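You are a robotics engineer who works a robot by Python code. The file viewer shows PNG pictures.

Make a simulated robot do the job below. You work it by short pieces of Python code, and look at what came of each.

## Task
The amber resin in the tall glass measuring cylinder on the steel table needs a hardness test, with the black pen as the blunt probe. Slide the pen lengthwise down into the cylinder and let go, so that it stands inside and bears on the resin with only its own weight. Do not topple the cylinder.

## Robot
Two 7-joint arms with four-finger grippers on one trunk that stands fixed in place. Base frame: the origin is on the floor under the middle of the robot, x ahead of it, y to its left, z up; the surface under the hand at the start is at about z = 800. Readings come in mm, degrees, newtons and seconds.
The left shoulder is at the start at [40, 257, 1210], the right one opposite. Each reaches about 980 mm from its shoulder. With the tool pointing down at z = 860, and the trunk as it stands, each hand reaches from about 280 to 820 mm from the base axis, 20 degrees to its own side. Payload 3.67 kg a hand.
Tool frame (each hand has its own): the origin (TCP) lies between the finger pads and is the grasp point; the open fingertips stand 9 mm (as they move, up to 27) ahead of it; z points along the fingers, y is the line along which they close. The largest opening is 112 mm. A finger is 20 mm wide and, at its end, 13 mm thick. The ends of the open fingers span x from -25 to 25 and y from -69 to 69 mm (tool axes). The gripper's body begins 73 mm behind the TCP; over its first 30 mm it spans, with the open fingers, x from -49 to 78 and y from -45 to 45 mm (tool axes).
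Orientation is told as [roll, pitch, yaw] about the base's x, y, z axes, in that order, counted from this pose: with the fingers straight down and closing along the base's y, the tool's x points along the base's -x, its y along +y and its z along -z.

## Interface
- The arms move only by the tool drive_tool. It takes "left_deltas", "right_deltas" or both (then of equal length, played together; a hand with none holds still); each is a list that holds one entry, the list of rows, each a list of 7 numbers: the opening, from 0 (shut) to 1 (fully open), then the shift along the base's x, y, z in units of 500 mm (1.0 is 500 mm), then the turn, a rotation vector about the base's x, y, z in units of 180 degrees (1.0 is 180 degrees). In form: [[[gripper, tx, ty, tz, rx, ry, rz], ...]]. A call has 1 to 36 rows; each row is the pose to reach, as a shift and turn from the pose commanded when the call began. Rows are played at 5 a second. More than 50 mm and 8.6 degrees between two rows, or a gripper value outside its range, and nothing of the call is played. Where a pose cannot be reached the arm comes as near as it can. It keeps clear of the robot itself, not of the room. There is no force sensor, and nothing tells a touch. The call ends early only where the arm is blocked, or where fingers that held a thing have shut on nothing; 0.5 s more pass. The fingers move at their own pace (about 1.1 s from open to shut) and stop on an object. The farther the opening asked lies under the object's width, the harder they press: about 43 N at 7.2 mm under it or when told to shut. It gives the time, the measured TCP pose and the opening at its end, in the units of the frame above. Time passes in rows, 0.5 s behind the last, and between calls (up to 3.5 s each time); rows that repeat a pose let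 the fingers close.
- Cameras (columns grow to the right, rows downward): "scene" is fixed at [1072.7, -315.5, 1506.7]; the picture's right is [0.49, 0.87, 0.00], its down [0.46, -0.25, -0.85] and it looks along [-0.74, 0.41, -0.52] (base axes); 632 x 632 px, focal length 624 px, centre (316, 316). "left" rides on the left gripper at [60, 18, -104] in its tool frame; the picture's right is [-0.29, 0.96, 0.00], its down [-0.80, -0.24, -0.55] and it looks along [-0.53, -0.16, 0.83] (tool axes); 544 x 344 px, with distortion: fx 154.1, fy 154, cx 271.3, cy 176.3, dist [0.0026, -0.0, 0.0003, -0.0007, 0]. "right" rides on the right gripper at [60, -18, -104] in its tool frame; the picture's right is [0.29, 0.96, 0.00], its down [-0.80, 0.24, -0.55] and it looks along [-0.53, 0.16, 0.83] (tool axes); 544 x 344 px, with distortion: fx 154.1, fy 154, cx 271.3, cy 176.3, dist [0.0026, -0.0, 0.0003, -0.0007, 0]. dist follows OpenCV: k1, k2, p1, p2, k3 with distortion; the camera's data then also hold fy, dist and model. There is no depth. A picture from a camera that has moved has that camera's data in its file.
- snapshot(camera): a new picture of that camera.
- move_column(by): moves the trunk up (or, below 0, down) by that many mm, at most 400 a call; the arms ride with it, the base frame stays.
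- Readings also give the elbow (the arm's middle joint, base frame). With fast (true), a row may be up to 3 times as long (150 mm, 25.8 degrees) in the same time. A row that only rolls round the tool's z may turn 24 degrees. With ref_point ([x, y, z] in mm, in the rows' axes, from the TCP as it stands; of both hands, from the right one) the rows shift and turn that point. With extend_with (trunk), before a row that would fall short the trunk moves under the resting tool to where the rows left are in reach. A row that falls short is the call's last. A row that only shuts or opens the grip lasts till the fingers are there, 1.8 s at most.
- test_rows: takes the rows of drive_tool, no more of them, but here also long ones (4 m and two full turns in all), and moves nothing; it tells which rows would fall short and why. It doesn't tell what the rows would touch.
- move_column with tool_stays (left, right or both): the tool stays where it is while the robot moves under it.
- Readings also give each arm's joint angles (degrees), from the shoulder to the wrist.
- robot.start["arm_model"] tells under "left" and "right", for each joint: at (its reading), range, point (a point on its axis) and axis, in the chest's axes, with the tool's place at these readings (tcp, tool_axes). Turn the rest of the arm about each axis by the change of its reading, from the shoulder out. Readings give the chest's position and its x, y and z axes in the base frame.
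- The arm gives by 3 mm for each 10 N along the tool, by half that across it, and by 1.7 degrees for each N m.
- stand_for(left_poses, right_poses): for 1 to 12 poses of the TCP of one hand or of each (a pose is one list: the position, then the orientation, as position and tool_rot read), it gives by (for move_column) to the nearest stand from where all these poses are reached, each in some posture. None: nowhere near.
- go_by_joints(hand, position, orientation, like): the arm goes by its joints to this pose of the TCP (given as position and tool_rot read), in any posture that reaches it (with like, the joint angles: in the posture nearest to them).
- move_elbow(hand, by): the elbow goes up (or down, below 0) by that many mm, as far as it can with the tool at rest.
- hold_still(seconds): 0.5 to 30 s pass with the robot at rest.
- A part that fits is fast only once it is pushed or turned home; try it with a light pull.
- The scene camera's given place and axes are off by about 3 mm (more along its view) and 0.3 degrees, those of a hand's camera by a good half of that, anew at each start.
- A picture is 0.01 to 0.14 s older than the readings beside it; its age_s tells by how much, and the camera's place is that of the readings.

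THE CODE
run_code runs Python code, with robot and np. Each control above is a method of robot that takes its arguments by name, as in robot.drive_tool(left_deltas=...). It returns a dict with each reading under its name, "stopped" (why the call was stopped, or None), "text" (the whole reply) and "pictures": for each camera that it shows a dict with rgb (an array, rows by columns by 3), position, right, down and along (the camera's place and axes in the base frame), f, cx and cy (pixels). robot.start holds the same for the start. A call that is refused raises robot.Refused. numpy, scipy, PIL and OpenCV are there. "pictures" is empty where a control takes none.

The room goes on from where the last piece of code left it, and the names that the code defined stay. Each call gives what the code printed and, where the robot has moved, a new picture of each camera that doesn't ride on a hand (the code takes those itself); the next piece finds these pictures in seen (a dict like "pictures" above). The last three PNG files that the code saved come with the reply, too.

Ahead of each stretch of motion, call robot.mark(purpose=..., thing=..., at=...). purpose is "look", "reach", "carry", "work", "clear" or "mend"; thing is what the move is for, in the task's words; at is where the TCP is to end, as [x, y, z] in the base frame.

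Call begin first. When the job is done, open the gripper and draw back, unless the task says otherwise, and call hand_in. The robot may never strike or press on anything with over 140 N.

Request:
begin()

```text
The code runs in /workdir/runs/start0.
t: 0.0
left_position: [422.8, 282.3, 1363.5]
left_tool_rot: [0.0, -0.1, 0.1]
left_grip_width: 112.1
left_joint angles: [-6.7, 135.2, 40.0, 99.9, 141.0, -103.4, 36.0]
left_elbow: [97.6, 490.8, 1469.5]
right_position: [508.8, -172.8, 1294.8]
right_tool_rot: [0.0, 0.1, -0.1]
right_grip_width: 112.1
right_joint angles: [115.2, 41.2, -79.1, 93.4, -67.6, 115.2, -120.8]
right_elbow: [292.8, -466.0, 1335.5]
trunk travel left (down, up): [-331.0, 183.0]
chest position: [5.1, -0.5, 1208.7]
chest axes: [[1.0, 0.0, -0.0039], [0.0, 1.0, -0.0004], [0.0039, 0.0004, 1.0]]
at 0 s; pictures: scene
```

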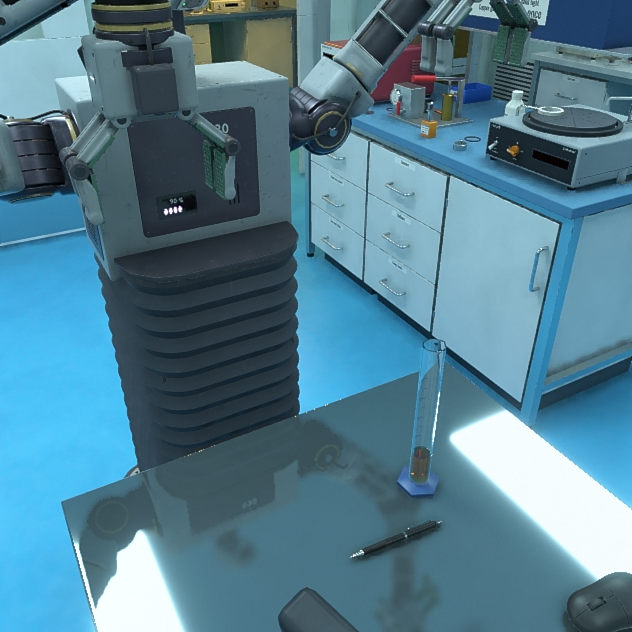

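```python
from PIL import Image
import cv2
print(robot.start.keys())
print(robot.start['arm_model'])
P={}
for c in ['scene','left','right']:
    r=robot.snapshot(camera=c)
    p=r['pictures'][c]; P[c]=p
    print(c,{k:v for k,v in p.items() if k!='rgb'})
    im=Image.fromarray(p['rgb'])
    if c=='scene':
        im.crop((320,320,500,600)).resize((900,1400),Image.LANCZOS).save('s.png')
    else: im.resize((1088*3//2,688*3//2),Image.LANCZOS).save(c+'.png')
```

```text
dict_keys(['stopped', 'text', 't', 'left_position', 'left_tool_rot', 'left_grip_width', 'left_joint angles', 'left_elbow', 'right_position', 'right_tool_rot', 'right_grip_width', 'right_joint angles', 'right_elbow', 'trunk travel left (down, up)', 'chest position', 'chest axes', 'pictures', 'arm_model'])
{'left': {'at': [-6.68, 135.19, 40.04, 99.9, 140.96, -103.4, 35.99], 'range': [[-66.0, 170.0], [-23.0, 147.0], [-147.0, 147.0], [2.0, 144.0], [-164.0, 164.0], [-115.0, 115.0], [-172.0, 172.0]], 'point': [[35.3, 180.7, 1.1], [35.3, 256.1, 1.1], [43.7, 330.4, 75.5], [89.6, 489.0, 260.8], [197.1, 435.9, 315.6], [410.7, 280.8, 380.2], [411.1, 280.8, 325.2]], 'axis': [[0.0, -1.0, -0.0004], [0.9937, 0.0, -0.1124], [-0.0797, -0.7046, -0.7052], [0.5786, 0.5434, -0.6083], [-0.7859, 0.5708, -0.2377], [-0.5867, -0.8098, -0.0046], [-0.0075, -0.0002, 1.0]], 'slides': [False, False, False, False, False, False, False], 'tcp': [412.3, 280.9, 158.7], 'tool_axes': [[-1.0, -0.0011, -0.0075], [-0.0011, 1.0, 0.0002], [0.0075, 0.0002, -1.0]]}, 'right': {'at': [115.24, 41.21, -79.08, 93.38, -67.58, 115.21, -120.83], 'range': [[-66.0, 170.0], [-23.0, 147.0], [-147.0, 147.0], [2.0, 144.0], [-164.0, 164.0], [-115.0, 115.0], [-172.0, 172.0]], 'point': [[35.3, -181.5, 1.0], [35.3, -257.0, 1.0], [106.9, -326.4, 35.1], [290.3, -464.7, 129.1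], [372.2, -385.3, 195.3], [497.6, -174.5, 312.1], [498.0, -174.4, 257.1]], 'axis': [[0.0, -1.0, -0.0004], [0.43, 0.0003, -0.9028], [0.6792, -0.6589, 0.3233], [-0.5349, -0.1428, 0.8328], [0.4617, 0.7761, 0.4296], [-0.8582, 0.5133, -0.0051], [0.0065, 0.0009, -1.0]], 'slides': [False, False, False, False, False, False, False], 'tcp': [499.1, -174.3, 90.6], 'tool_axes': [[-1.0, 0.0009, -0.0065], [0.0009, 1.0, 0.0009], [0.0065, 0.0009, -1.0]]}}
scene {'position': array([1072.7, -315.5, 1506.7]), 'right': array([0.4861, 0.8739, 0.    ]), 'down': array([ 0.457 , -0.2543, -0.8523]), 'along': array([-0.7448,  0.4144, -0.523 ]), 'f': 623.7, 'cx': 316.0, 'cy': 316.0, 'age_s': 0.035}
left {'position': array([ 362.6,  298.1, 1465.8]), 'right': array([ 2.872e-01,  9.579e-01, -6.000e-04]), 'down': array([ 0.7977, -0.2388,  0.5539]), 'along': array([ 0.5304, -0.1595, -0.8326]), 'f': 154.1, 'cx': 271.3, 'cy': 176.3, 'fy': 154.0, 'dist': array([ 0.0026, -0.    ,  0.0003, -0.0007,  0.    ]), 'model': 'radial', 'age_s': 0.043}
right {'position': array([ 449.7, -192.1, 1398.5]), 'right': array([-0.2878,  0.9577, -0.    ]), 'down': array([0.7975, 0.2397, 0.5536]), 'along': array([ 0.5301,  0.1593, -0.8328]), 'f': 154.1, 'cx': 271.3, 'cy': 176.3, 'fy': 154.0, 'dist': array([ 0.0026, -0.    ,  0.0003, -0.0007,  0.    ]), 'model': 'radial', 'age_s': 0.043}
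at 0 s; pictures: s.png, left.png, right.png
```

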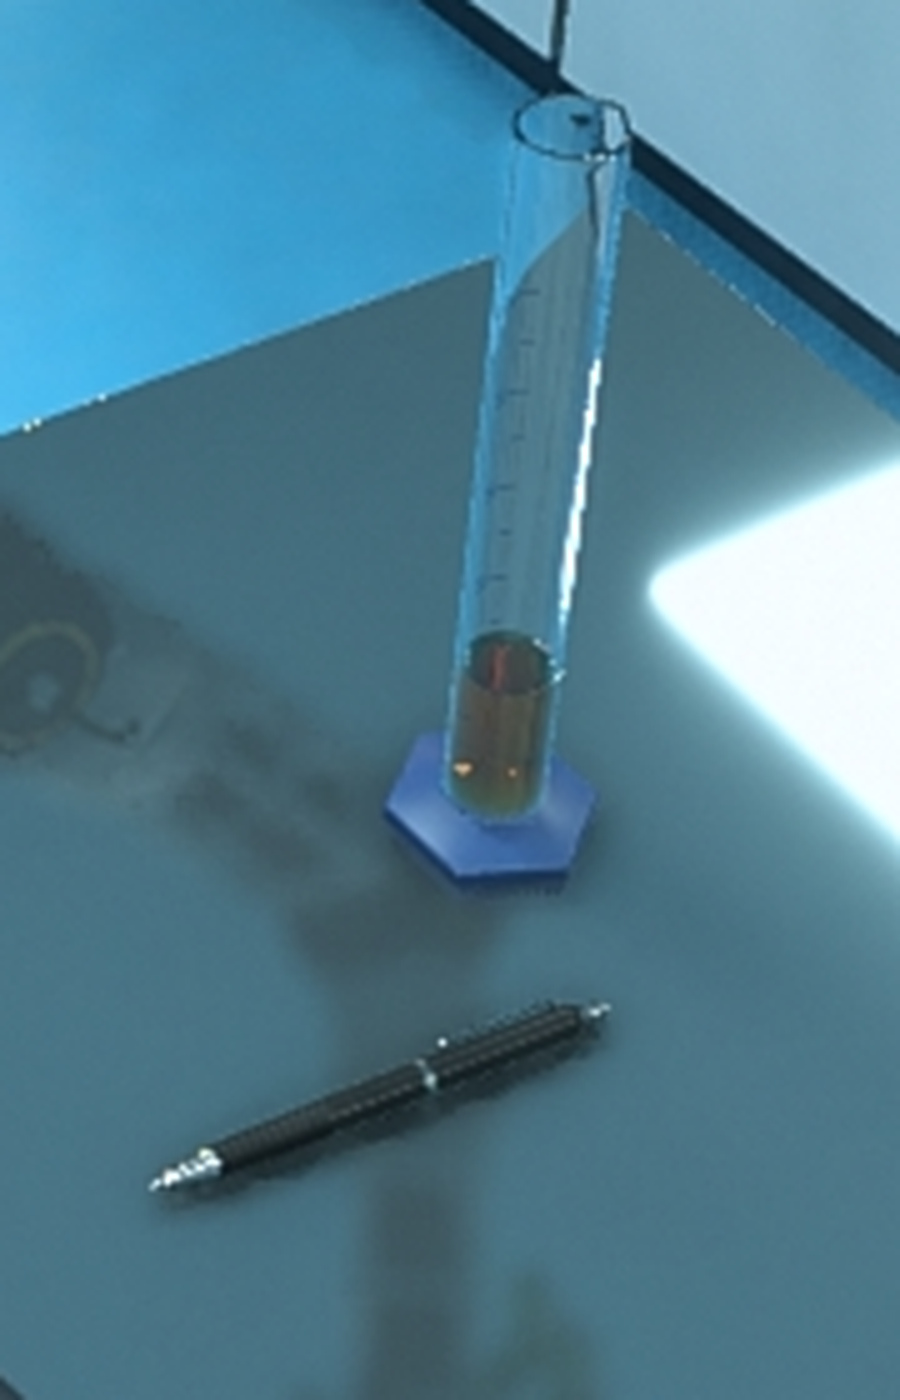

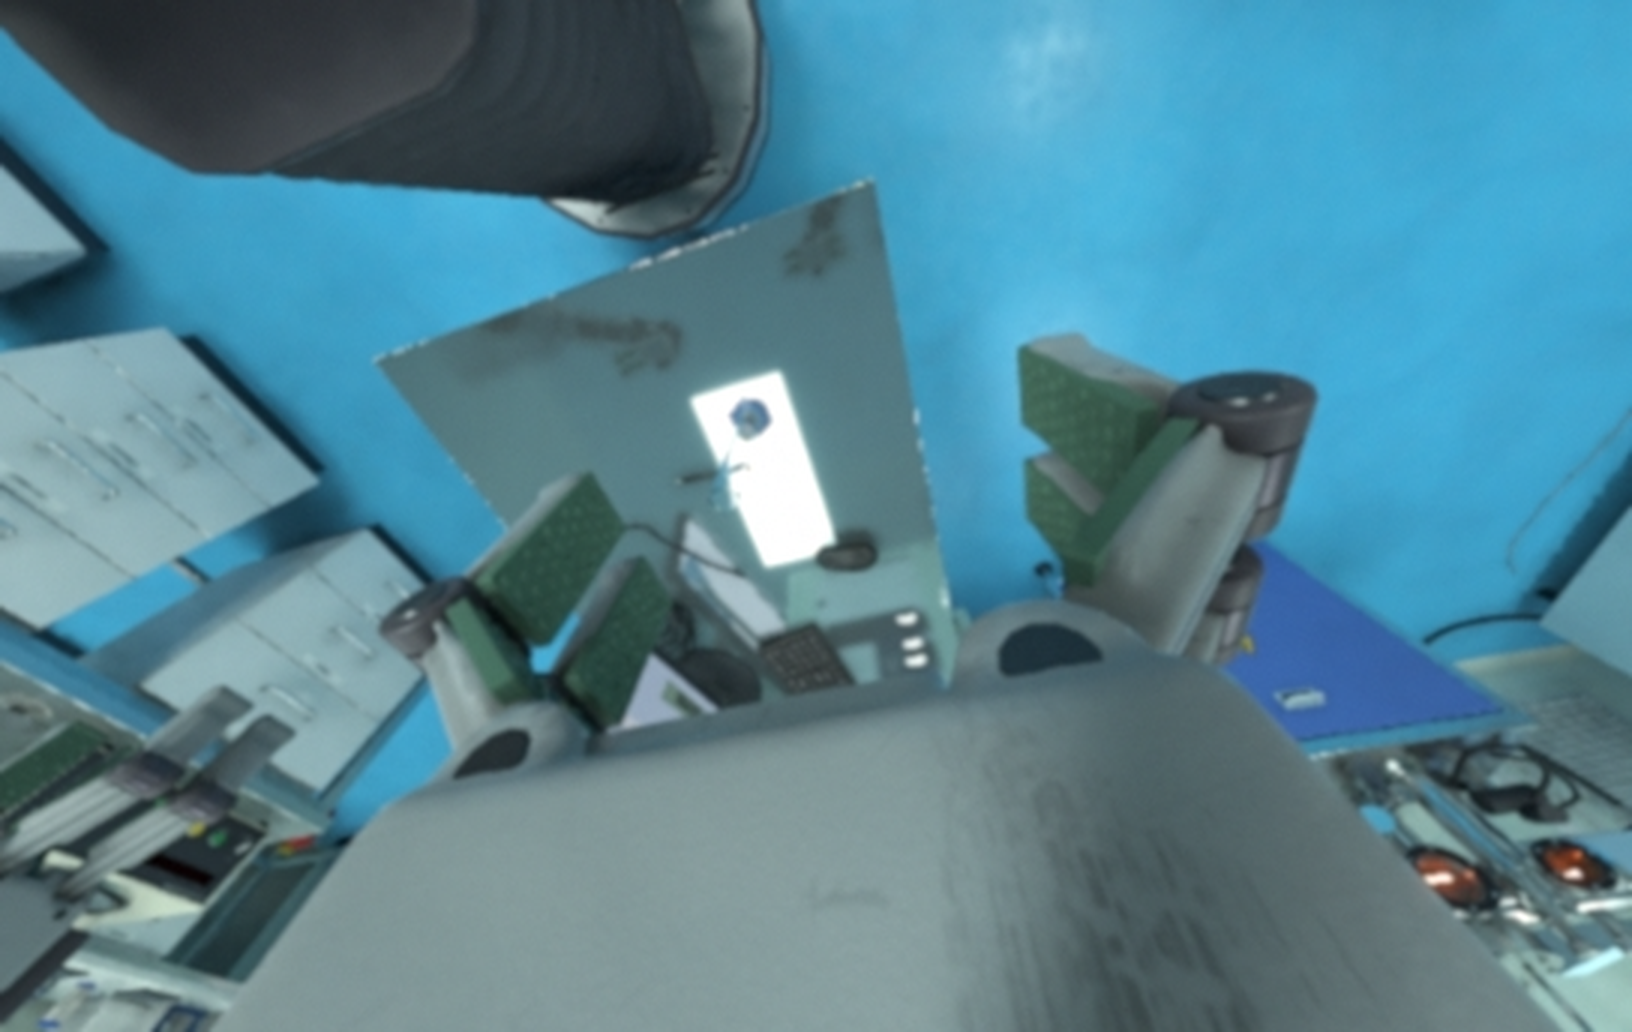

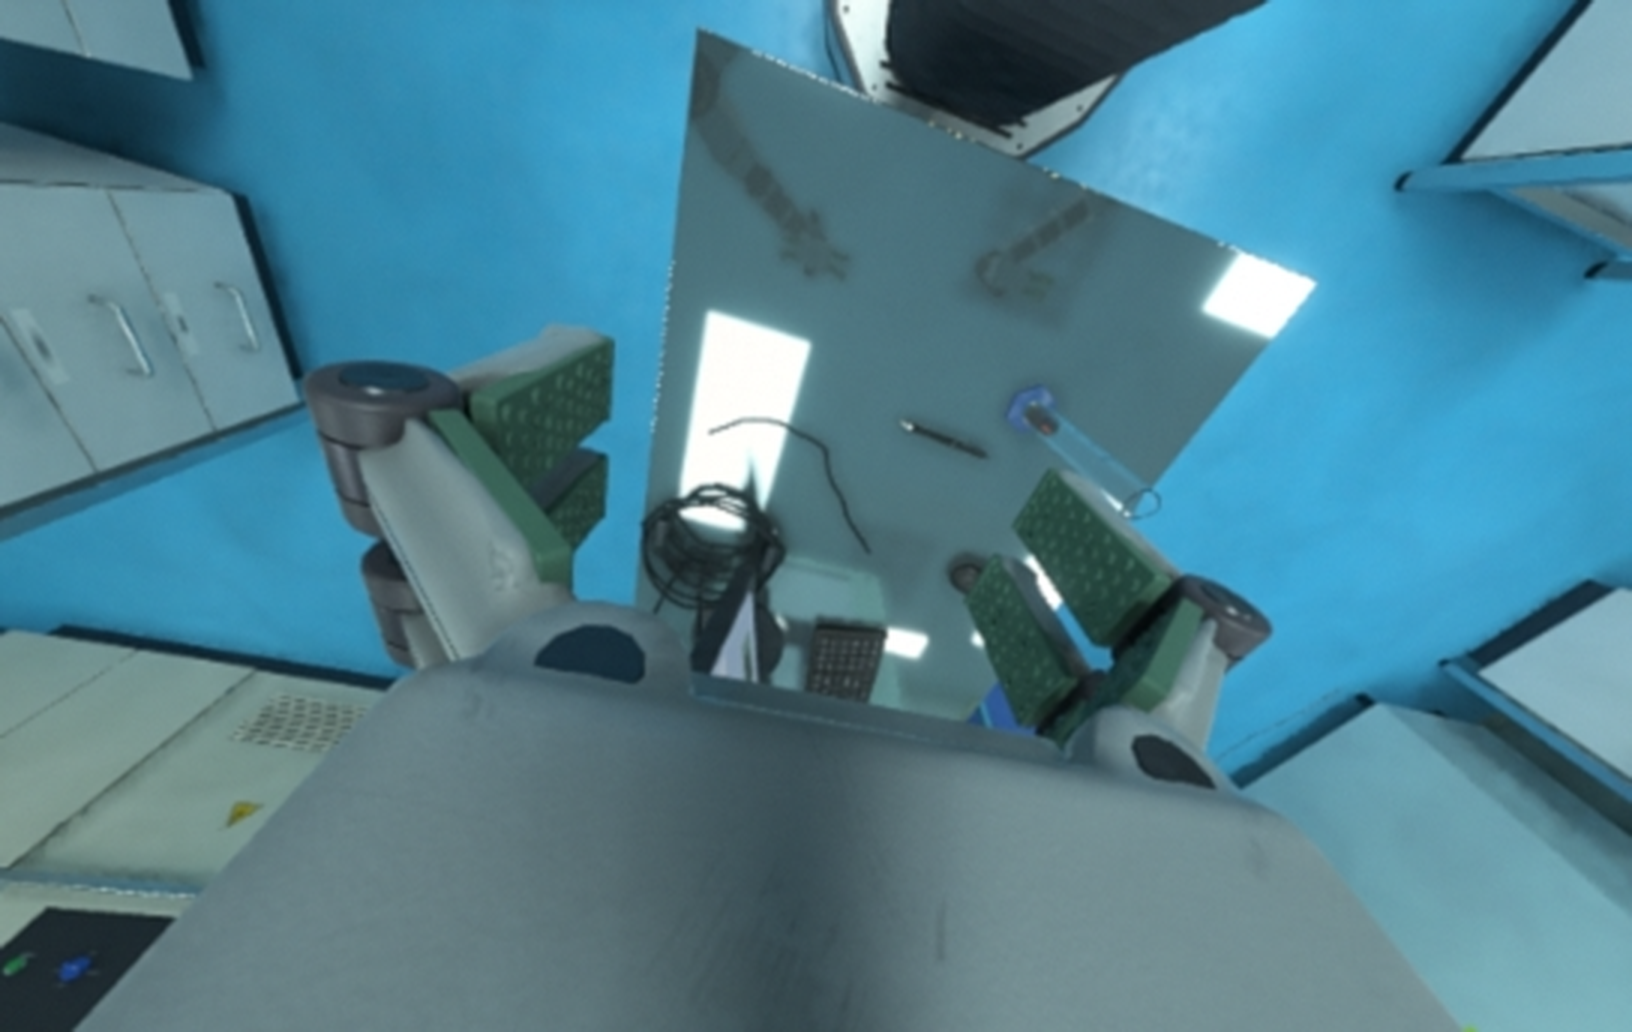

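```python
def ray(p,u,v):
    x=(u-p['cx'])/p['f']; y=(v-p['cy'])/p.get('fy',p['f'])
    if 'dist' in p:
        K=np.array([[p['f'],0,p['cx']],[0,p['fy'],p['cy']],[0,0,1]])
        x,y=cv2.undistortPoints(np.array([[[u,v]]],float),K,np.array(p['dist'],float))[0,0]
    d=p['along']+x*p['right']+y*p['down']; return np.array(p['position'],float),d/np.linalg.norm(d)
def onz(p,u,v,z):
    o,d=ray(p,u,v); return o+d*(z-o[2])/d[2]
def proj(p,X):
    d=np.array(X,float)-p['position']; z=d@p['along']; x=d@p['right']/z; y=d@p['down']/z
    if 'dist' in p:
        k1,k2,p1,p2,k3=p['dist']; r2=x*x+y*y; k=1+k1*r2+k2*r2*r2
        x,y=x*k+2*p1*x*y+p2*(r2+2*x*x), y*k+p1*(r2+2*y*y)+2*p2*x*y
    return np.array([p['cx']+p['f']*x,p['cy']+p.get('fy',p['f'])*y])
def tri(obs):
    A=np.zeros((3,3));b=np.zeros(3);R=[]
    for p,u,v in obs:
        o,d=ray(p,u,v);M=np.eye(3)-np.outer(d,d);A+=M;b+=M@o;R.append((o,M))
    X=np.linalg.solve(A,b); return X,[round(float(np.linalg.norm(M@(X-o))),1) for o,M in R]
def crop(p,box,s,name,pts=(),grid=True):
    from PIL import ImageDraw
    im=Image.fromarray(p['rgb']).crop(box).resize(((box[2]-box[0])*s,(box[3]-box[1])*s),Image.BICUBIC)
    d=ImageDraw.Draw(im)
    if grid:
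        for u in range((box[0]//10+1)*10,box[2],10):
            x=(u-box[0]+.5)*s; d.line([x,0,x,8],fill='yellow'); d.text((x+2,8),str(u),fill='yellow')
        for v in range((box[1]//10+1)*10,box[3],10):
            y=(v-box[1]+.5)*s; d.line([0,y,8,y],fill='yellow'); d.text((10,y-5),str(v),fill='yellow')
    for (u,v) in pts:
        x=(u-box[0]+.5)*s;y=(v-box[1]+.5)*s; d.ellipse([x-1.5,y-1.5,x+1.5,y+1.5],fill='red')
    im.save(name)
np.set_printoptions(precision=1,suppress=True)
S=P['scene'];R_=P['right'];L_=P['left']
def sc(x,y): return (S,320+x/5-.5,320+y/5-.5)
def hc(p,x,y): return (p,x/3-.5,y/3-.5)
print('tip',tri([sc(150,1187),hc(R_,899,423),hc(L_,675,482)]))
print('button',tri([sc(610,1008),hc(R_,990,456),hc(L_,750,466)]))
print('rim',tri([sc(572,126),hc(R_,1142,502)]))
print('base',tri([sc(492,800),hc(R_,1031,409),hc(L_,750,417)]))
print('corner',tri([(S,62,502),hc(R_,697,29),hc(L_,375,360)]))
for z in [800,805]:
    print(onz(*sc(150,1187),z),onz(*sc(610,1008),z),onz(*sc(492,800),z))
crop(S,(390,325,470,505),8,'a.png')
crop(S,(340,505,450,570),12,'b.png')
crop(R_,(290,115,400,185),12,'c.png')
```

```text
tip (array([629.1, -18.7, 806.4]), [2.0, 3.0, 1.8])
button (array([638.1, 115.9, 812. ]), [8.3, 2.1, 6.8])
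rim (array([ 561.9,  141.5, 1050.4]), [2.8, 2.8])
base (array([562.7, 138.7, 808.9]), [3.9, 3.0, 1.1])
corner (array([ 340.4, -333. ,  800.4]), [1.8, 2.8, 1.2])
[623.1 -14.4 800. ] [635.7 130.2 800. ] [556.2 148.9 800. ]
[626.3 -16.5 805. ] [638.8 127.1 805. ] [559.8 145.6 805. ]
at 0 s; pictures: a.png, b.png, c.png
```

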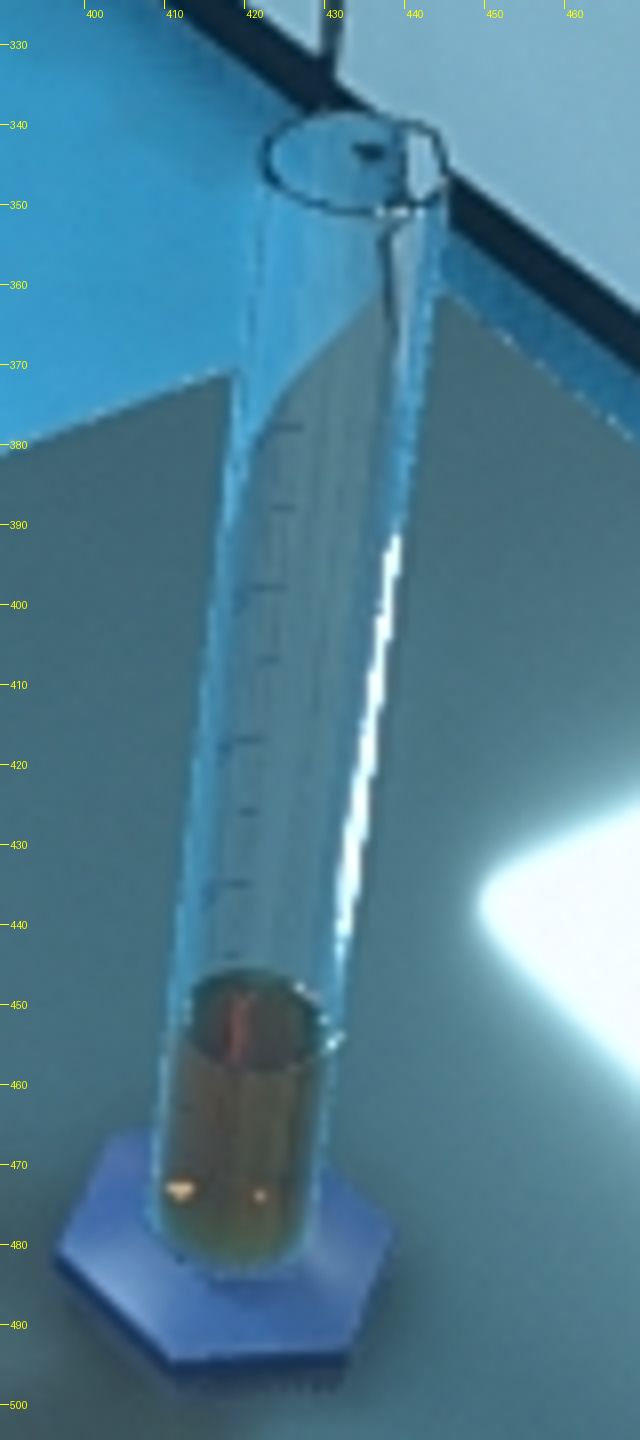

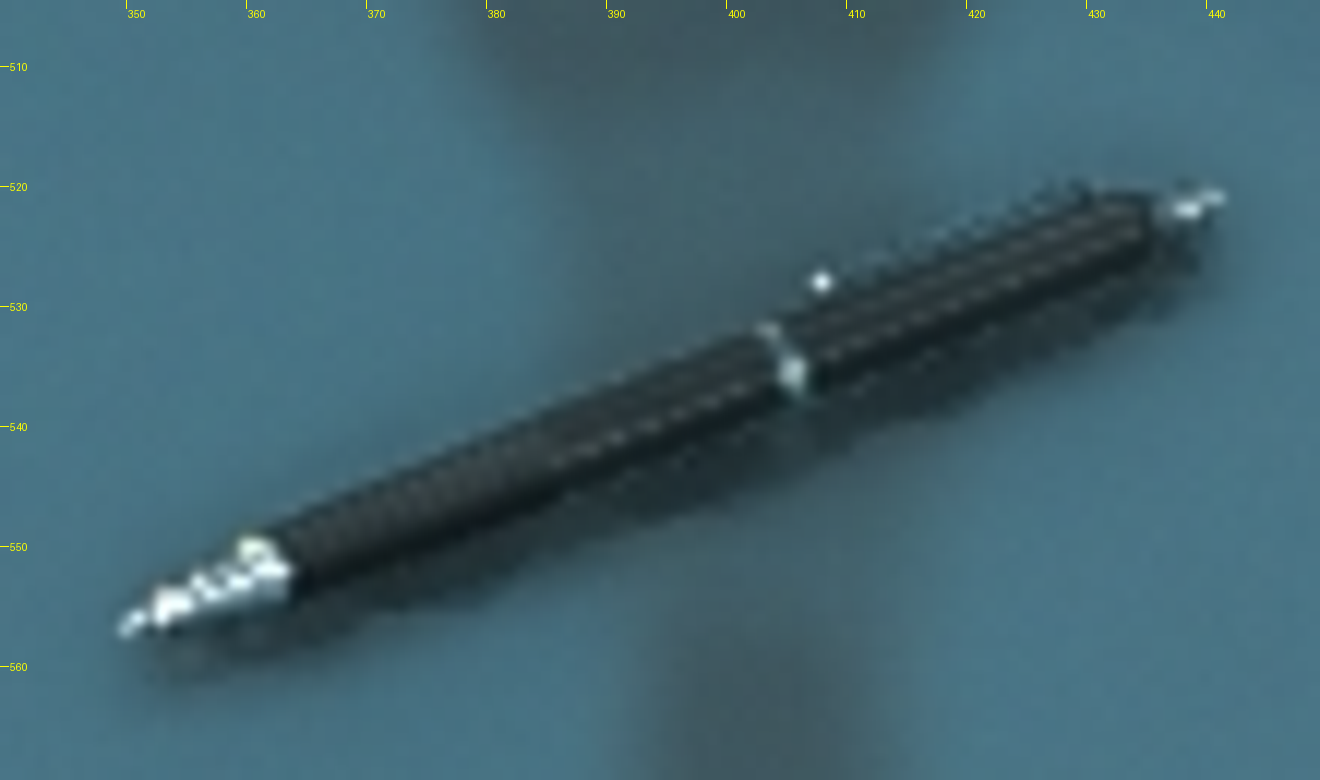

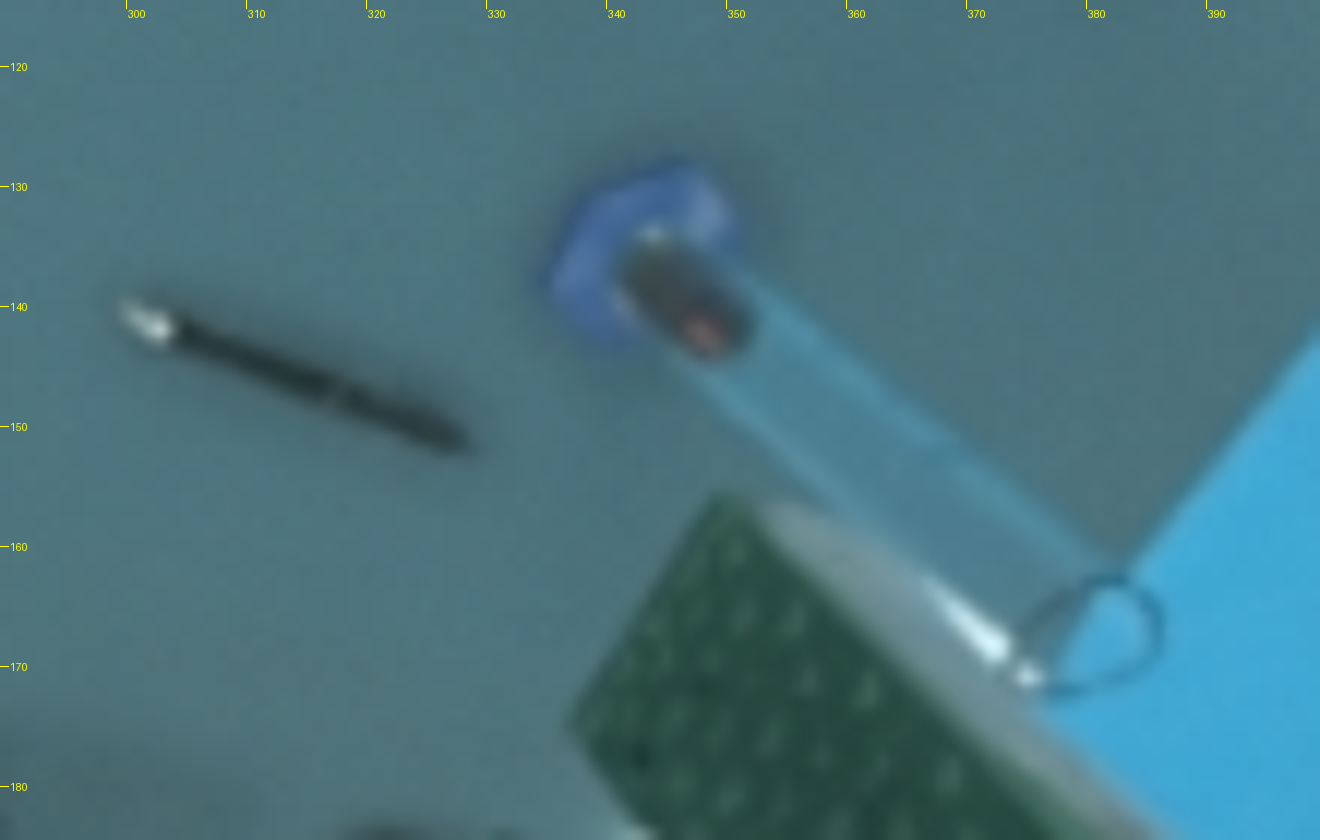

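```python
from scipy.spatial.transform import Rotation as Rot, Slerp
R0=np.diag([-1.,1,-1])
def rpy2R(r): return Rot.from_euler('xyz',r,degrees=True).as_matrix()@R0
def R2rpy(R): return Rot.from_matrix(R@R0).as_euler('xyz',degrees=True)
cmd={'p':np.array(robot.start['right_position'],float),'R':rpy2R(robot.start['right_tool_rot'])}
def mkrows(poses,c=None):
    c=c or cmd
    return [[[float(g)]+list(map(float,(np.array(p)-c['p'])/500))+list(map(float,Rot.from_matrix(R@c['R'].T).as_rotvec()/np.pi)) for g,p,R in poses]]
def Rend(az,camup=False):
    z=np.array([np.cos(np.radians(az)),np.sin(np.radians(az)),0]); x=np.array([0,0,1. if camup else -1.]); return np.c_[x,np.cross(z,x),z]
def slerp(Ra,Rb,t): return Rot.from_rotvec(Rot.from_matrix(Rb@Ra.T).as_rotvec()*t).as_matrix()@Ra
for yaw,cu in [(-95,False),(85,True)]:
  Rg=rpy2R([0,0,yaw])
  for az in [-20,0,20,40]:
    Re=Rend(az,cu); e=np.array([562,141,0])-23*Re[:,2]
    poses=[(.4,[630,12,900],Rg),(.4,[630,12,829],Rg),(0,[630,12,900],Rg),(0,[590,-30,1080],slerp(Rg,Re,.5)),(0,[e[0],20,1190],Re),(0,e+[0,0,1190],Re),(0,e+[0,0,1083],Re)]
    r=robot.test_rows(right_deltas=mkrows(poses)); print(yaw,az,r['text'])
```

```text
-95 -20 every row is in reach
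-95 0 every row is in reach
-95 20 every row is in reach
-95 40 right hand would fall short: row 5, 6, 7 (row 5: joint 5 at its end (1 is at the shoulder); short by 51.0 mm and 32.0 degrees; another posture of the arm reaches the last pose; with extend_with the robot looks for a place from which the rows are in reach)
85 -20 right hand would fall short: row 1, 2, 3, 4, 5, 6, 7 (row 1: joint 7 at its end (1 is at the shoulder); short by 164.0 mm and 31.0 degrees; another posture of the arm reaches the last pose; with extend_with the robot looks for a place from which the rows are in reach)
85 0 right hand would fall short: row 1, 2, 3, 4, 5, 6, 7 (row 1: joint 7 at its end (1 is at the shoulder); short by 164.0 mm and 31.0 degrees; another posture of the arm reaches the last pose; with extend_with the robot looks for a place from which the rows are in reach)
85 20 right hand would fall short: row 1, 2, 3, 4, 5, 6, 7 (row 1: joint 7 at its end (1 is at the shoulder); short by 164.0 mm and 31.0 degrees; another posture of the arm reaches the last pose; with extend_with the robot looks for a place from which the rows are in reach)
85 40 right hand would fall short: row 1, 2, 3, 4, 5, 6, 7 (row 1: joint 7 at its end (1 is at the shoulder); short by 164.0 mm and 31.0 degrees; another posture of the arm reaches the last pose; with extend_with the robot looks for a place from which the rows are in reach)
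at 0 s; pictures: scene
```

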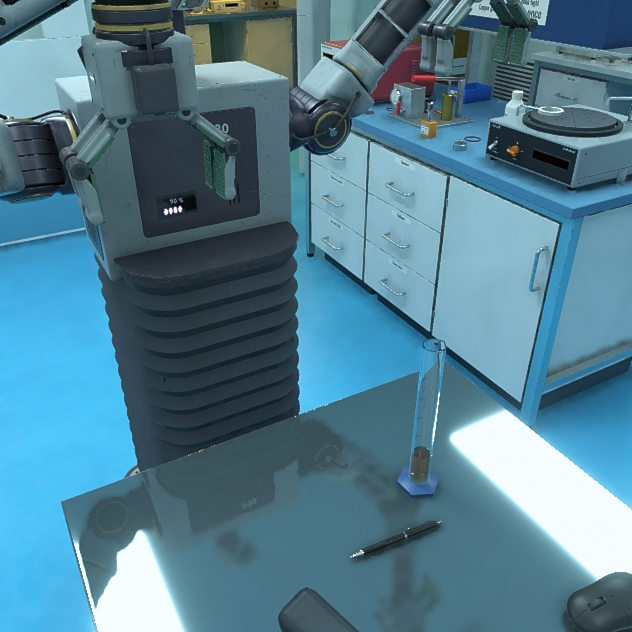

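```python
cmd['g']=1.0
def ease(n,a=.3):
    t=(np.arange(n)+.5)/n; v=np.minimum(1,np.minimum(t,1-t)/a); return np.cumsum(v)/v.sum()
def line(g,p,R,n):
    return [(cmd['g']+(g-cmd['g'])*s,cmd['p']+(np.array(p,float)-cmd['p'])*s,slerp(cmd['R'],R,s)) for s in ease(n)]
def play(poses):
    global last
    last=robot.drive_tool(right_deltas=mkrows(poses))
    cmd['g'],cmd['p'],cmd['R']=poses[-1][0],np.array(poses[-1][1],float),poses[-1][2]
    print(last['text'],'\nstopped:',last['stopped']); return last
def snap(c): return robot.snapshot(camera=c)['pictures'][c]
def vcam(p,R):
    q=dict(R_); Rs=rpy2R(robot.start['right_tool_rot']); D=R@Rs.T
    q['position']=np.array(p)+D@(R_['position']-np.array(robot.start['right_position']))
    for k in ['right','down','along']: q[k]=D@R_[k]
    return q
hover=np.array([628,0,890.]); p0=cmd['p'].copy()
mid=np.array([570,-85,1140.]); Rm=rpy2R([0,0,-38])
print(proj(vcam(mid,Rm),[562,141,1050]),proj(vcam(mid,Rm),[562,141,805]),proj(vcam(mid,Rm),[627,-17,805]),proj(vcam(mid,Rm),[639,127,805]))
robot.mark(purpose='reach',thing='black pen',at=[628,0,829])
play(line(.8,mid,Rm,8))
R1=snap('right'); crop(R1,(0,0,544,344),3,'a.png',[proj(R1,[562,141,1050])],grid=False)
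```

```text
[492.9  39.1] [363.6  59.3] [303.1 114.1] [359.3  97.2]
t: 2.7
left_position: [423.2, 282.1, 1362.7]
left_tool_rot: [-0.1, 0.0, 0.1]
left_grip_width: 112.1
left_joint angles: [-6.6, 135.2, 40.0, 99.9, 141.0, -103.4, 36.0]
left_elbow: [97.6, 490.8, 1469.5]
right_position: [568.9, -86.3, 1142.2]
right_tool_rot: [-0.1, 0.0, -38.0]
right_grip_width: 90.2
right_joint angles: [113.9, 31.3, -99.0, 91.2, -69.8, 93.2, -83.1]
right_elbow: [331.8, -412.4, 1331.8]
right joints allow a turn about the tool's z of: [270.0, -90.0]
trunk travel left (down, up): [-331.0, 183.0]
chest position: [5.4, 0.0, 1208.9]
chest axes: [[1.0, 0.0, -0.0042], [0.0, 1.0, -0.0007], [0.0042, 0.0007, 1.0]] 
stopped: None
at 3 s; pictures: scene, a.png
```

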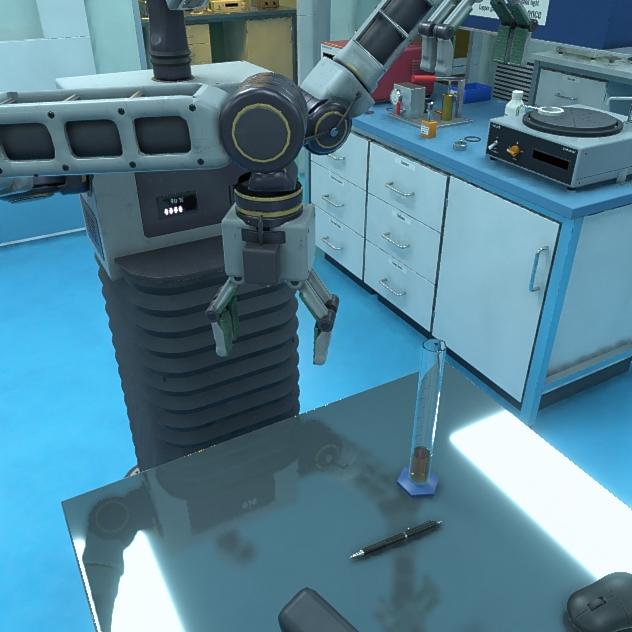

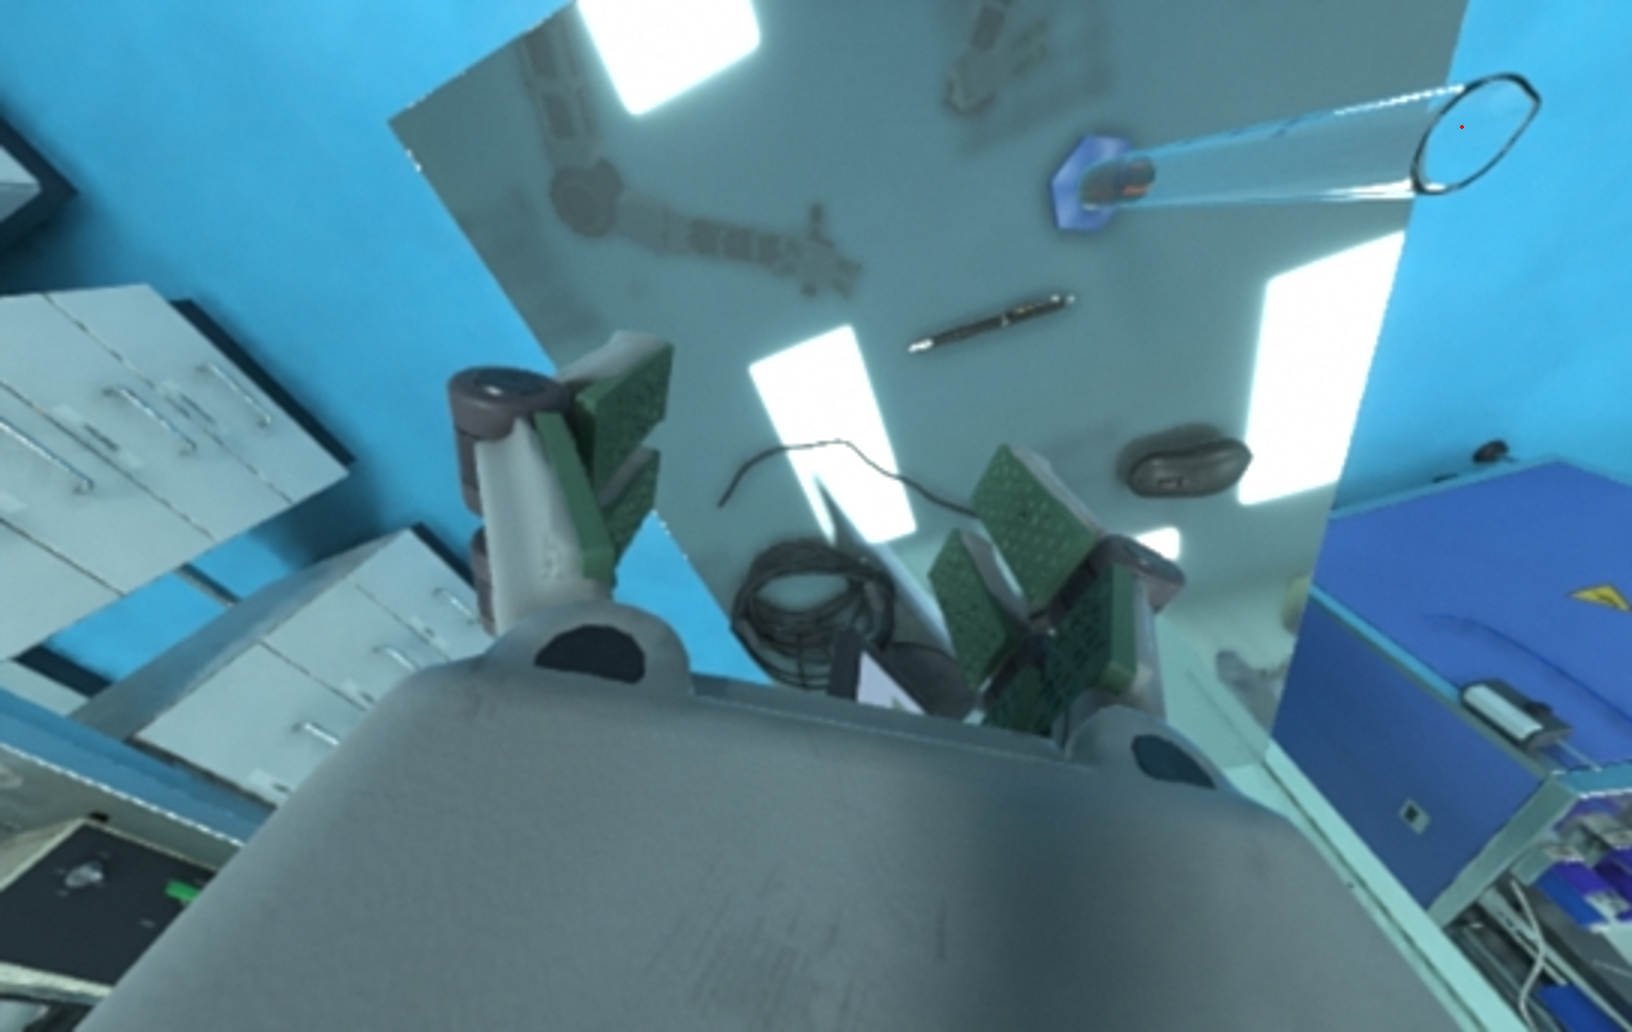

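```python
r=robot.snapshot(camera='right'); R1=r['pictures']['right']; print(r['text']); print({k:v for k,v in R1.items() if k!='rgb'})
crop(R1,(455,10,525,80),14,'a.png',[proj(R1,[562,141,1050])])
crop(R1,(240,35,395,130),10,'b.png')
L1=snap('left'); crop(L1,(100,90,300,260),7,'c.png',[proj(L1,[562,141,1050])])
```

```text
taken
{'position': array([ 510.3,  -62.2, 1247.4]), 'right': array([ 0.4,  0.9, -0. ]), 'down': array([ 0.8, -0.3,  0.6]), 'along': array([ 0.5, -0.2, -0.8]), 'f': 154.1, 'cx': 271.3, 'cy': 176.3, 'fy': 154.0, 'dist': array([ 0., -0.,  0., -0.,  0.]), 'model': 'radial', 'age_s': 0.018}
at 3 s; pictures: a.png, b.png, c.png
```

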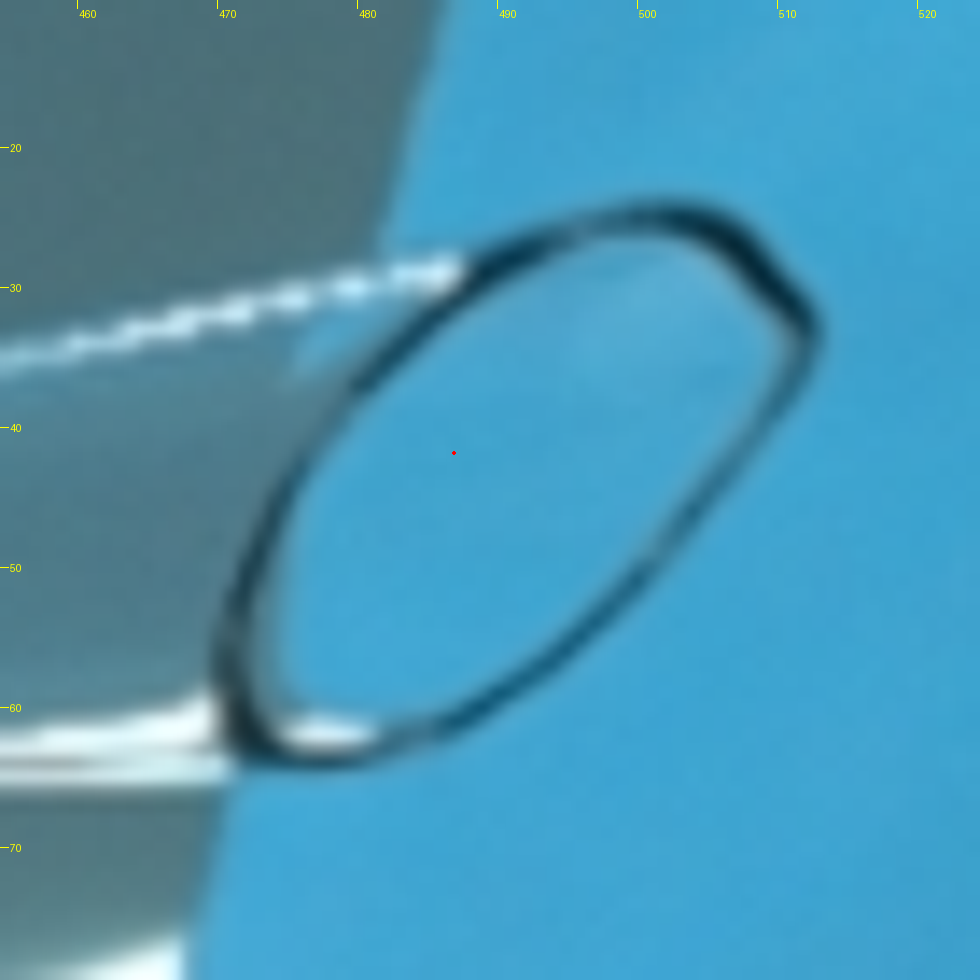

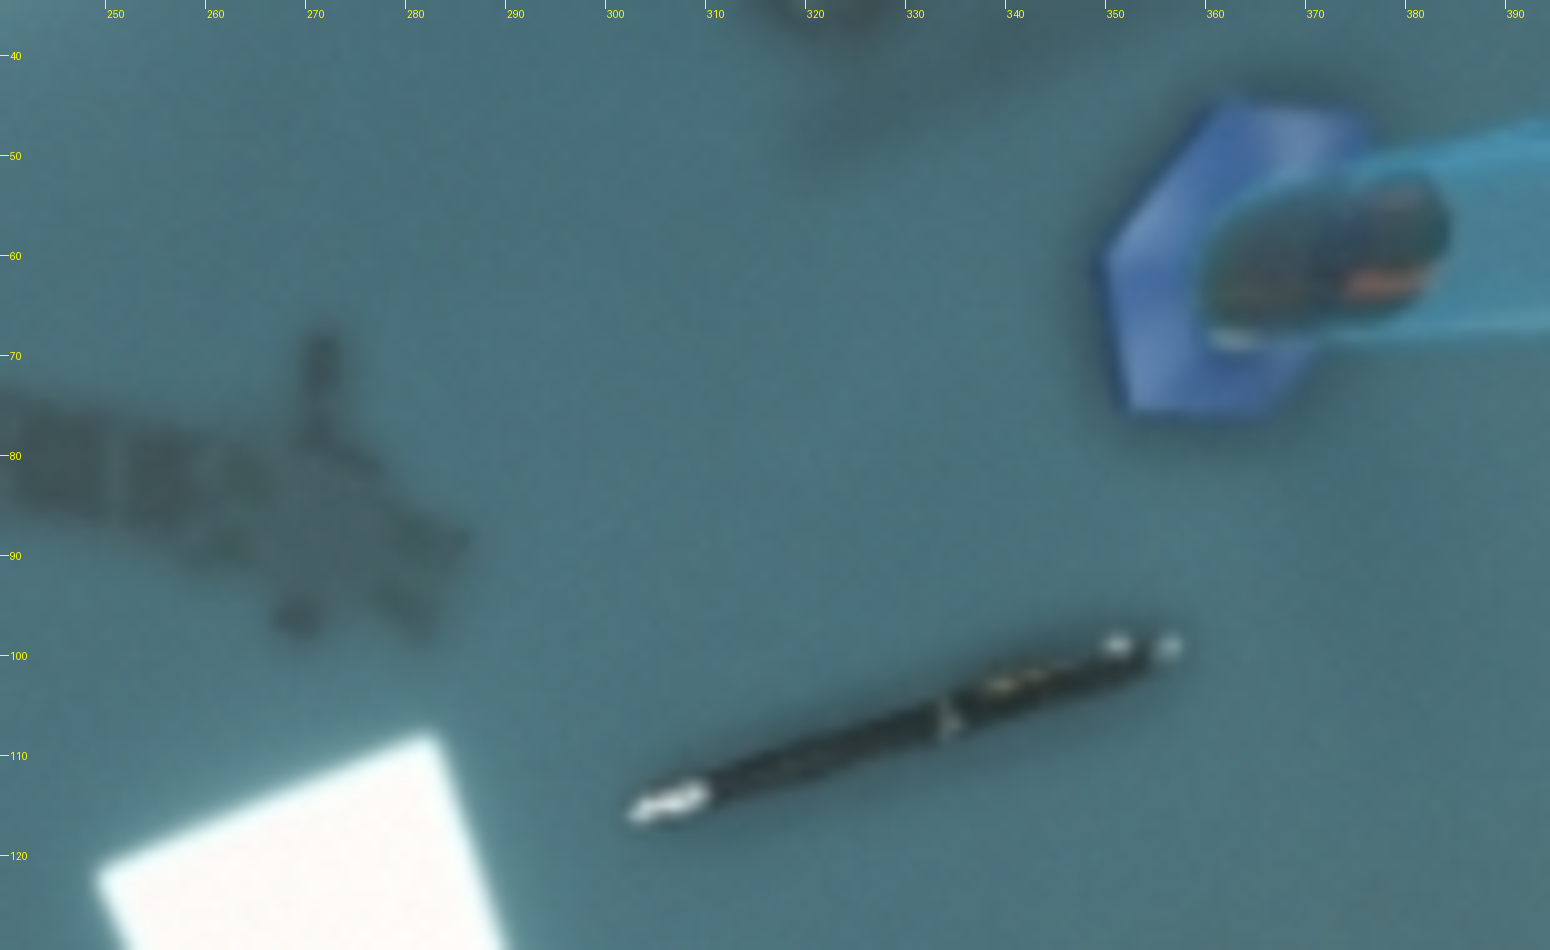

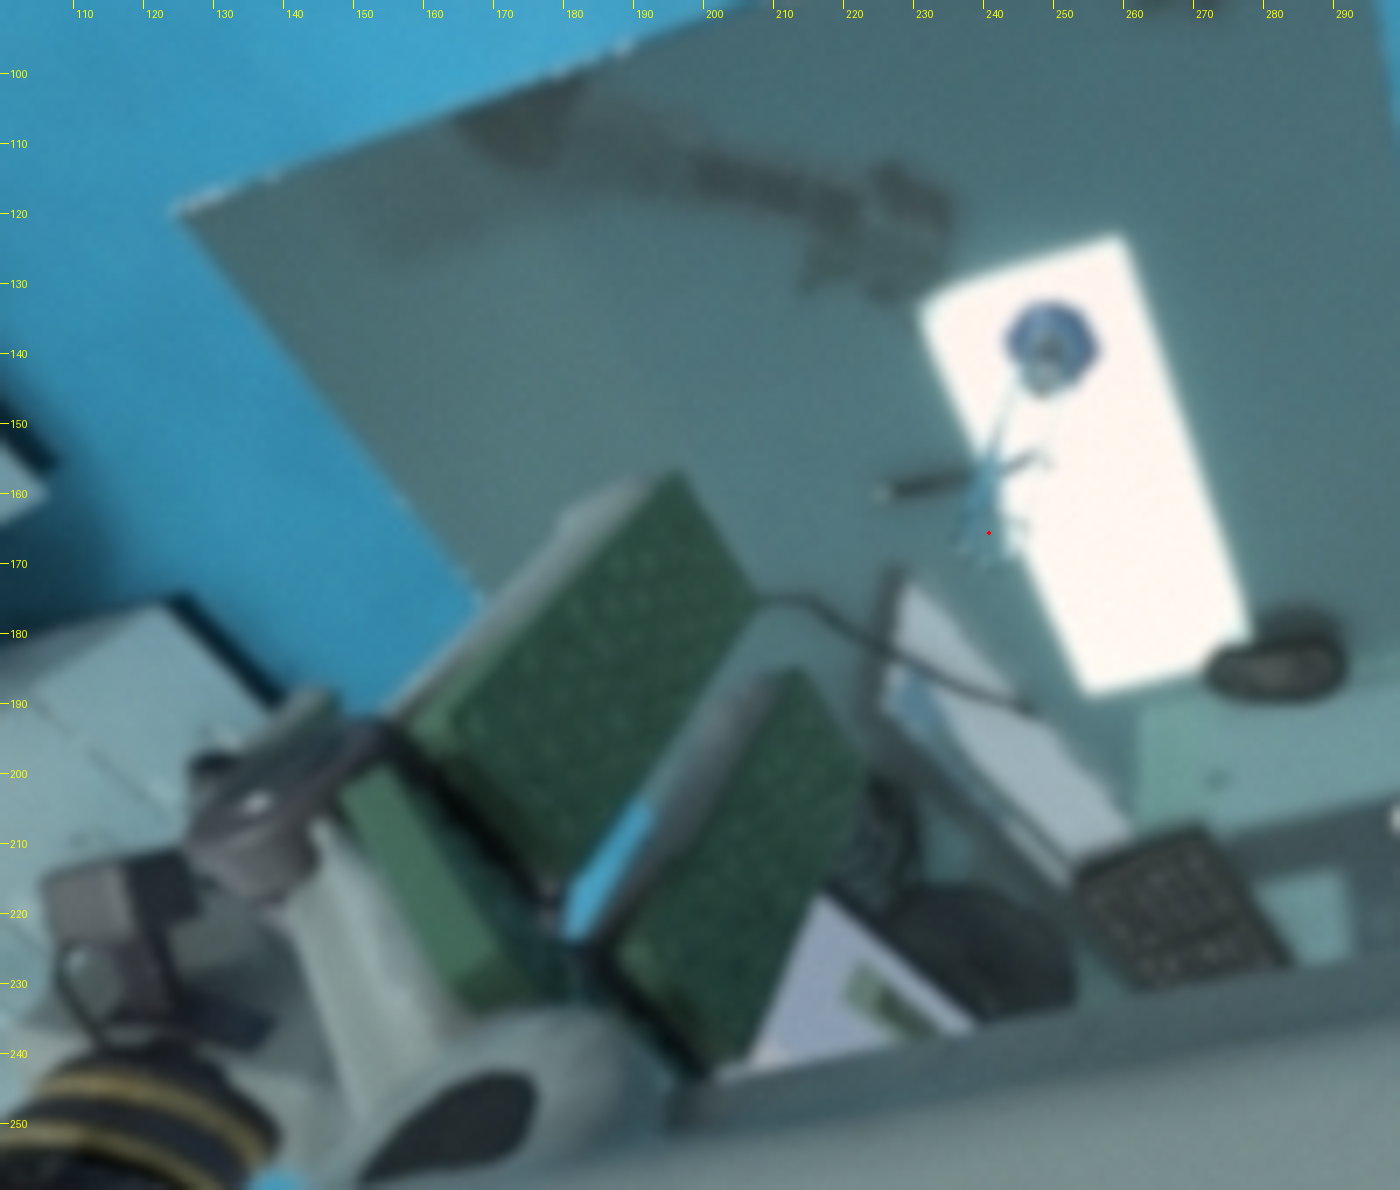

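```python
from scipy.optimize import least_squares
def cp(box,s,pts): return [(box[0]+x/s-.5,box[1]+y/s-.5) for x,y in pts]
rimR=cp((455,10),14,[(232,660),(262,540),(305,460),(365,382),(430,322),(510,265),(590,230),(670,217),(240,730),(320,762),(450,725),(560,652),(640,575),(700,505)])
rimS=cp((390,325),8,[(265,160),(280,130),(310,116),(350,112),(400,120),(430,132),(445,165),(428,200),(350,211),(310,202),(278,185)])
def fitc(p,pts,z):
    Q=np.array([onz(p,u,v,z)[:2] for u,v in pts])
    s=least_squares(lambda a:np.linalg.norm(Q-a[:2],axis=1)-a[2],[562,141,15]); return s.x,np.abs(s.fun).max().round(1)
for z in [1046,1050,1052,1054,1058]: print(z,fitc(R1,rimR,z),fitc(S,rimS,z),onz(R_,380,167.6,z),onz(L1,241.5,166,z))
print('spout',onz(R1,*cp((455,10),14,[(808,325)])[0],1052))
b=(240,35)
hexR=cp(b,10,[(1222,98),(1105,260),(1132,410),(1265,418),(1365,110)])
hexS=cp((390,325),8,[(57,1248),(172,1360),(348,1352),(397,1232),(112,1135)])
for z in [803,806]:
    print(np.array([onz(R1,u,v,z) for u,v in hexR]));print(np.array([onz(S,u,v,z) for u,v in hexS]))
penR=cp(b,10,[(625,817),(708,792),(948,720),(1182,643)])
penS=cp((340,505),12,[(120,632),(278,562),(785,358),(1226,195)])
for a,c in zip(penR,penS): print(tri([(R1,*a),(S,*c)]),onz(R1,*a,805.5),onz(S,*c,805.5))
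print('resin',tri([(S,421.3,452),(R1,378.5,58.8)]))
```

```text
1046 (array([567.2, 148.2,  14.8]), np.float64(0.5)) (array([555. , 150.2,  15. ]), np.float64(1.0)) [ 564.7  143.  1046. ] [ 565.9  141.1 1046. ]
1050 (array([566.1, 144.1,  14.5]), np.float64(0.5)) (array([559.5, 146.1,  14.8]), np.float64(1.0)) [ 563.4  139.2 1050. ] [ 564.   142.6 1050. ]
1052 (array([565.5, 142. ,  14.3]), np.float64(0.5)) (array([561.8, 144.1,  14.8]), np.float64(1.0)) [ 562.7  137.3 1052. ] [ 563.   143.4 1052. ]
1054 (array([564.9, 139.9,  14.2]), np.float64(0.4)) (array([564. , 142.1,  14.7]), np.float64(1.0)) [ 562.1  135.4 1054. ] [ 562.   144.1 1054. ]
1058 (array([563.8, 135.7,  13.9]), np.float64(0.4)) (array([568.5, 138. ,  14.6]), np.float64(1.0)) [ 560.8  131.6 1058. ] [ 560.1  145.6 1058. ]
spout [ 562.2  158.4 1052. ]
[[531.4 141.8 803. ]
 [551.5 115.  803. ]
 [583.7 118.1 803. ]
 [597.1 147.8 803. ]
 [545.  171.  803. ]]
[[544.4 117.7 803. ]
 [577.2 120.1 803. ]
 [591.4 149.6 803. ]
 [572.3 176.3 803. ]
 [525.6 144.  803. ]]
[[531.2 140.4 806. ]
 [551.2 113.8 806. ]
 [583.2 116.9 806. ]
 [596.5 146.4 806. ]
 [544.8 169.4 806. ]]
[[546.6 115.8 806. ]
 [579.4 118.2 806. ]
 [593.5 147.6 806. ]
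 [574.5 174.2 806. ]
 [527.9 142.  806. ]]
(array([629. , -19.6, 809.1]), [1.1, 1.1]) [629.5 -20.3 805.5] [626.9 -16.9 805.5]
(array([630.2,   1.6, 809.4]), [0.2, 0.2]) [631.4   2.4 805.5] [627.7   3.2 805.5]
(array([635.6,  65. , 810.4]), [0.8, 0.8]) [636.7  65.6 805.5] [632.6  68.6 805.5]
(array([639.9, 124.9, 807.3]), [1.1, 1.1]) [640.1 124.5 805.5] [638.7 127.3 805.5]
resin (array([563.4, 142.6, 865.5]), [0.1, 0.1])
at 3 s; pictures: none, as the robot has not moved
```

```python
Rg=rpy2R([0,0,-94.5])
play(line(.36,[630.5,-2,872],Rg,11))
```

```text
t: 5.3
left_position: [423.1, 282.2, 1362.7]
left_tool_rot: [-0.1, 0.0, 0.1]
left_grip_width: 112.1
left_joint angles: [-6.6, 135.2, 40.1, 99.9, 141.0, -103.5, 36.1]
left_elbow: [96.1, 491.3, 1468.1]
right_position: [629.0, -1.8, 872.6]
right_tool_rot: [-0.1, 0.0, -94.3]
right_grip_width: 40.0
right_joint angles: [93.8, 12.6, -111.8, 71.7, -79.5, 71.2, -29.0]
right_elbow: [392.4, -304.9, 1219.5]
right joints allow a turn about the tool's z of: [210.0, -140.0]
trunk travel left (down, up): [-331.0, 183.0]
chest position: [4.3, 0.4, 1208.8]
chest axes: [[1.0, 0.0, -0.0045], [0.0, 1.0, -0.0011], [0.0045, 0.0011, 1.0]] 
stopped: None
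at 5 s; pictures: scene
```

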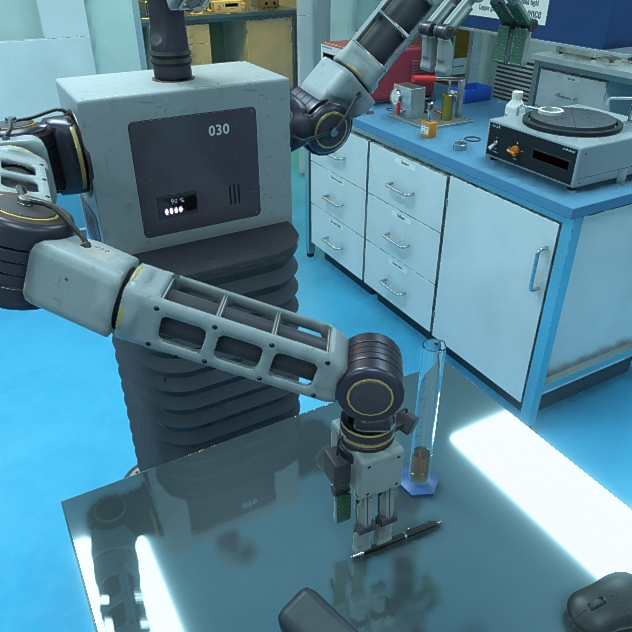

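```python
r=robot.snapshot(camera='right'); R2=r['pictures']['right']; print(r.keys(),R2['position'],vcam(cmd['p'],cmd['R'])['position'])
crop(R2,(0,0,544,344),3,'a.png',[proj(R2,[629,-19.5,806]),proj(R2,[631,2,806]),proj(R2,[636,65,806])],grid=False)
crop(R2,(210,0,350,150),8,'b.png',[proj(R2,[629,-19.5,806]),proj(R2,[631,2,806]),proj(R2,[636,65,806])])
```

```text
dict_keys(['stopped', 'text', 'taken', 'pictures']) [616.5  59.5 977.1] [615.8  58.6 975.6]
at 5 s; pictures: a.png, b.png
```

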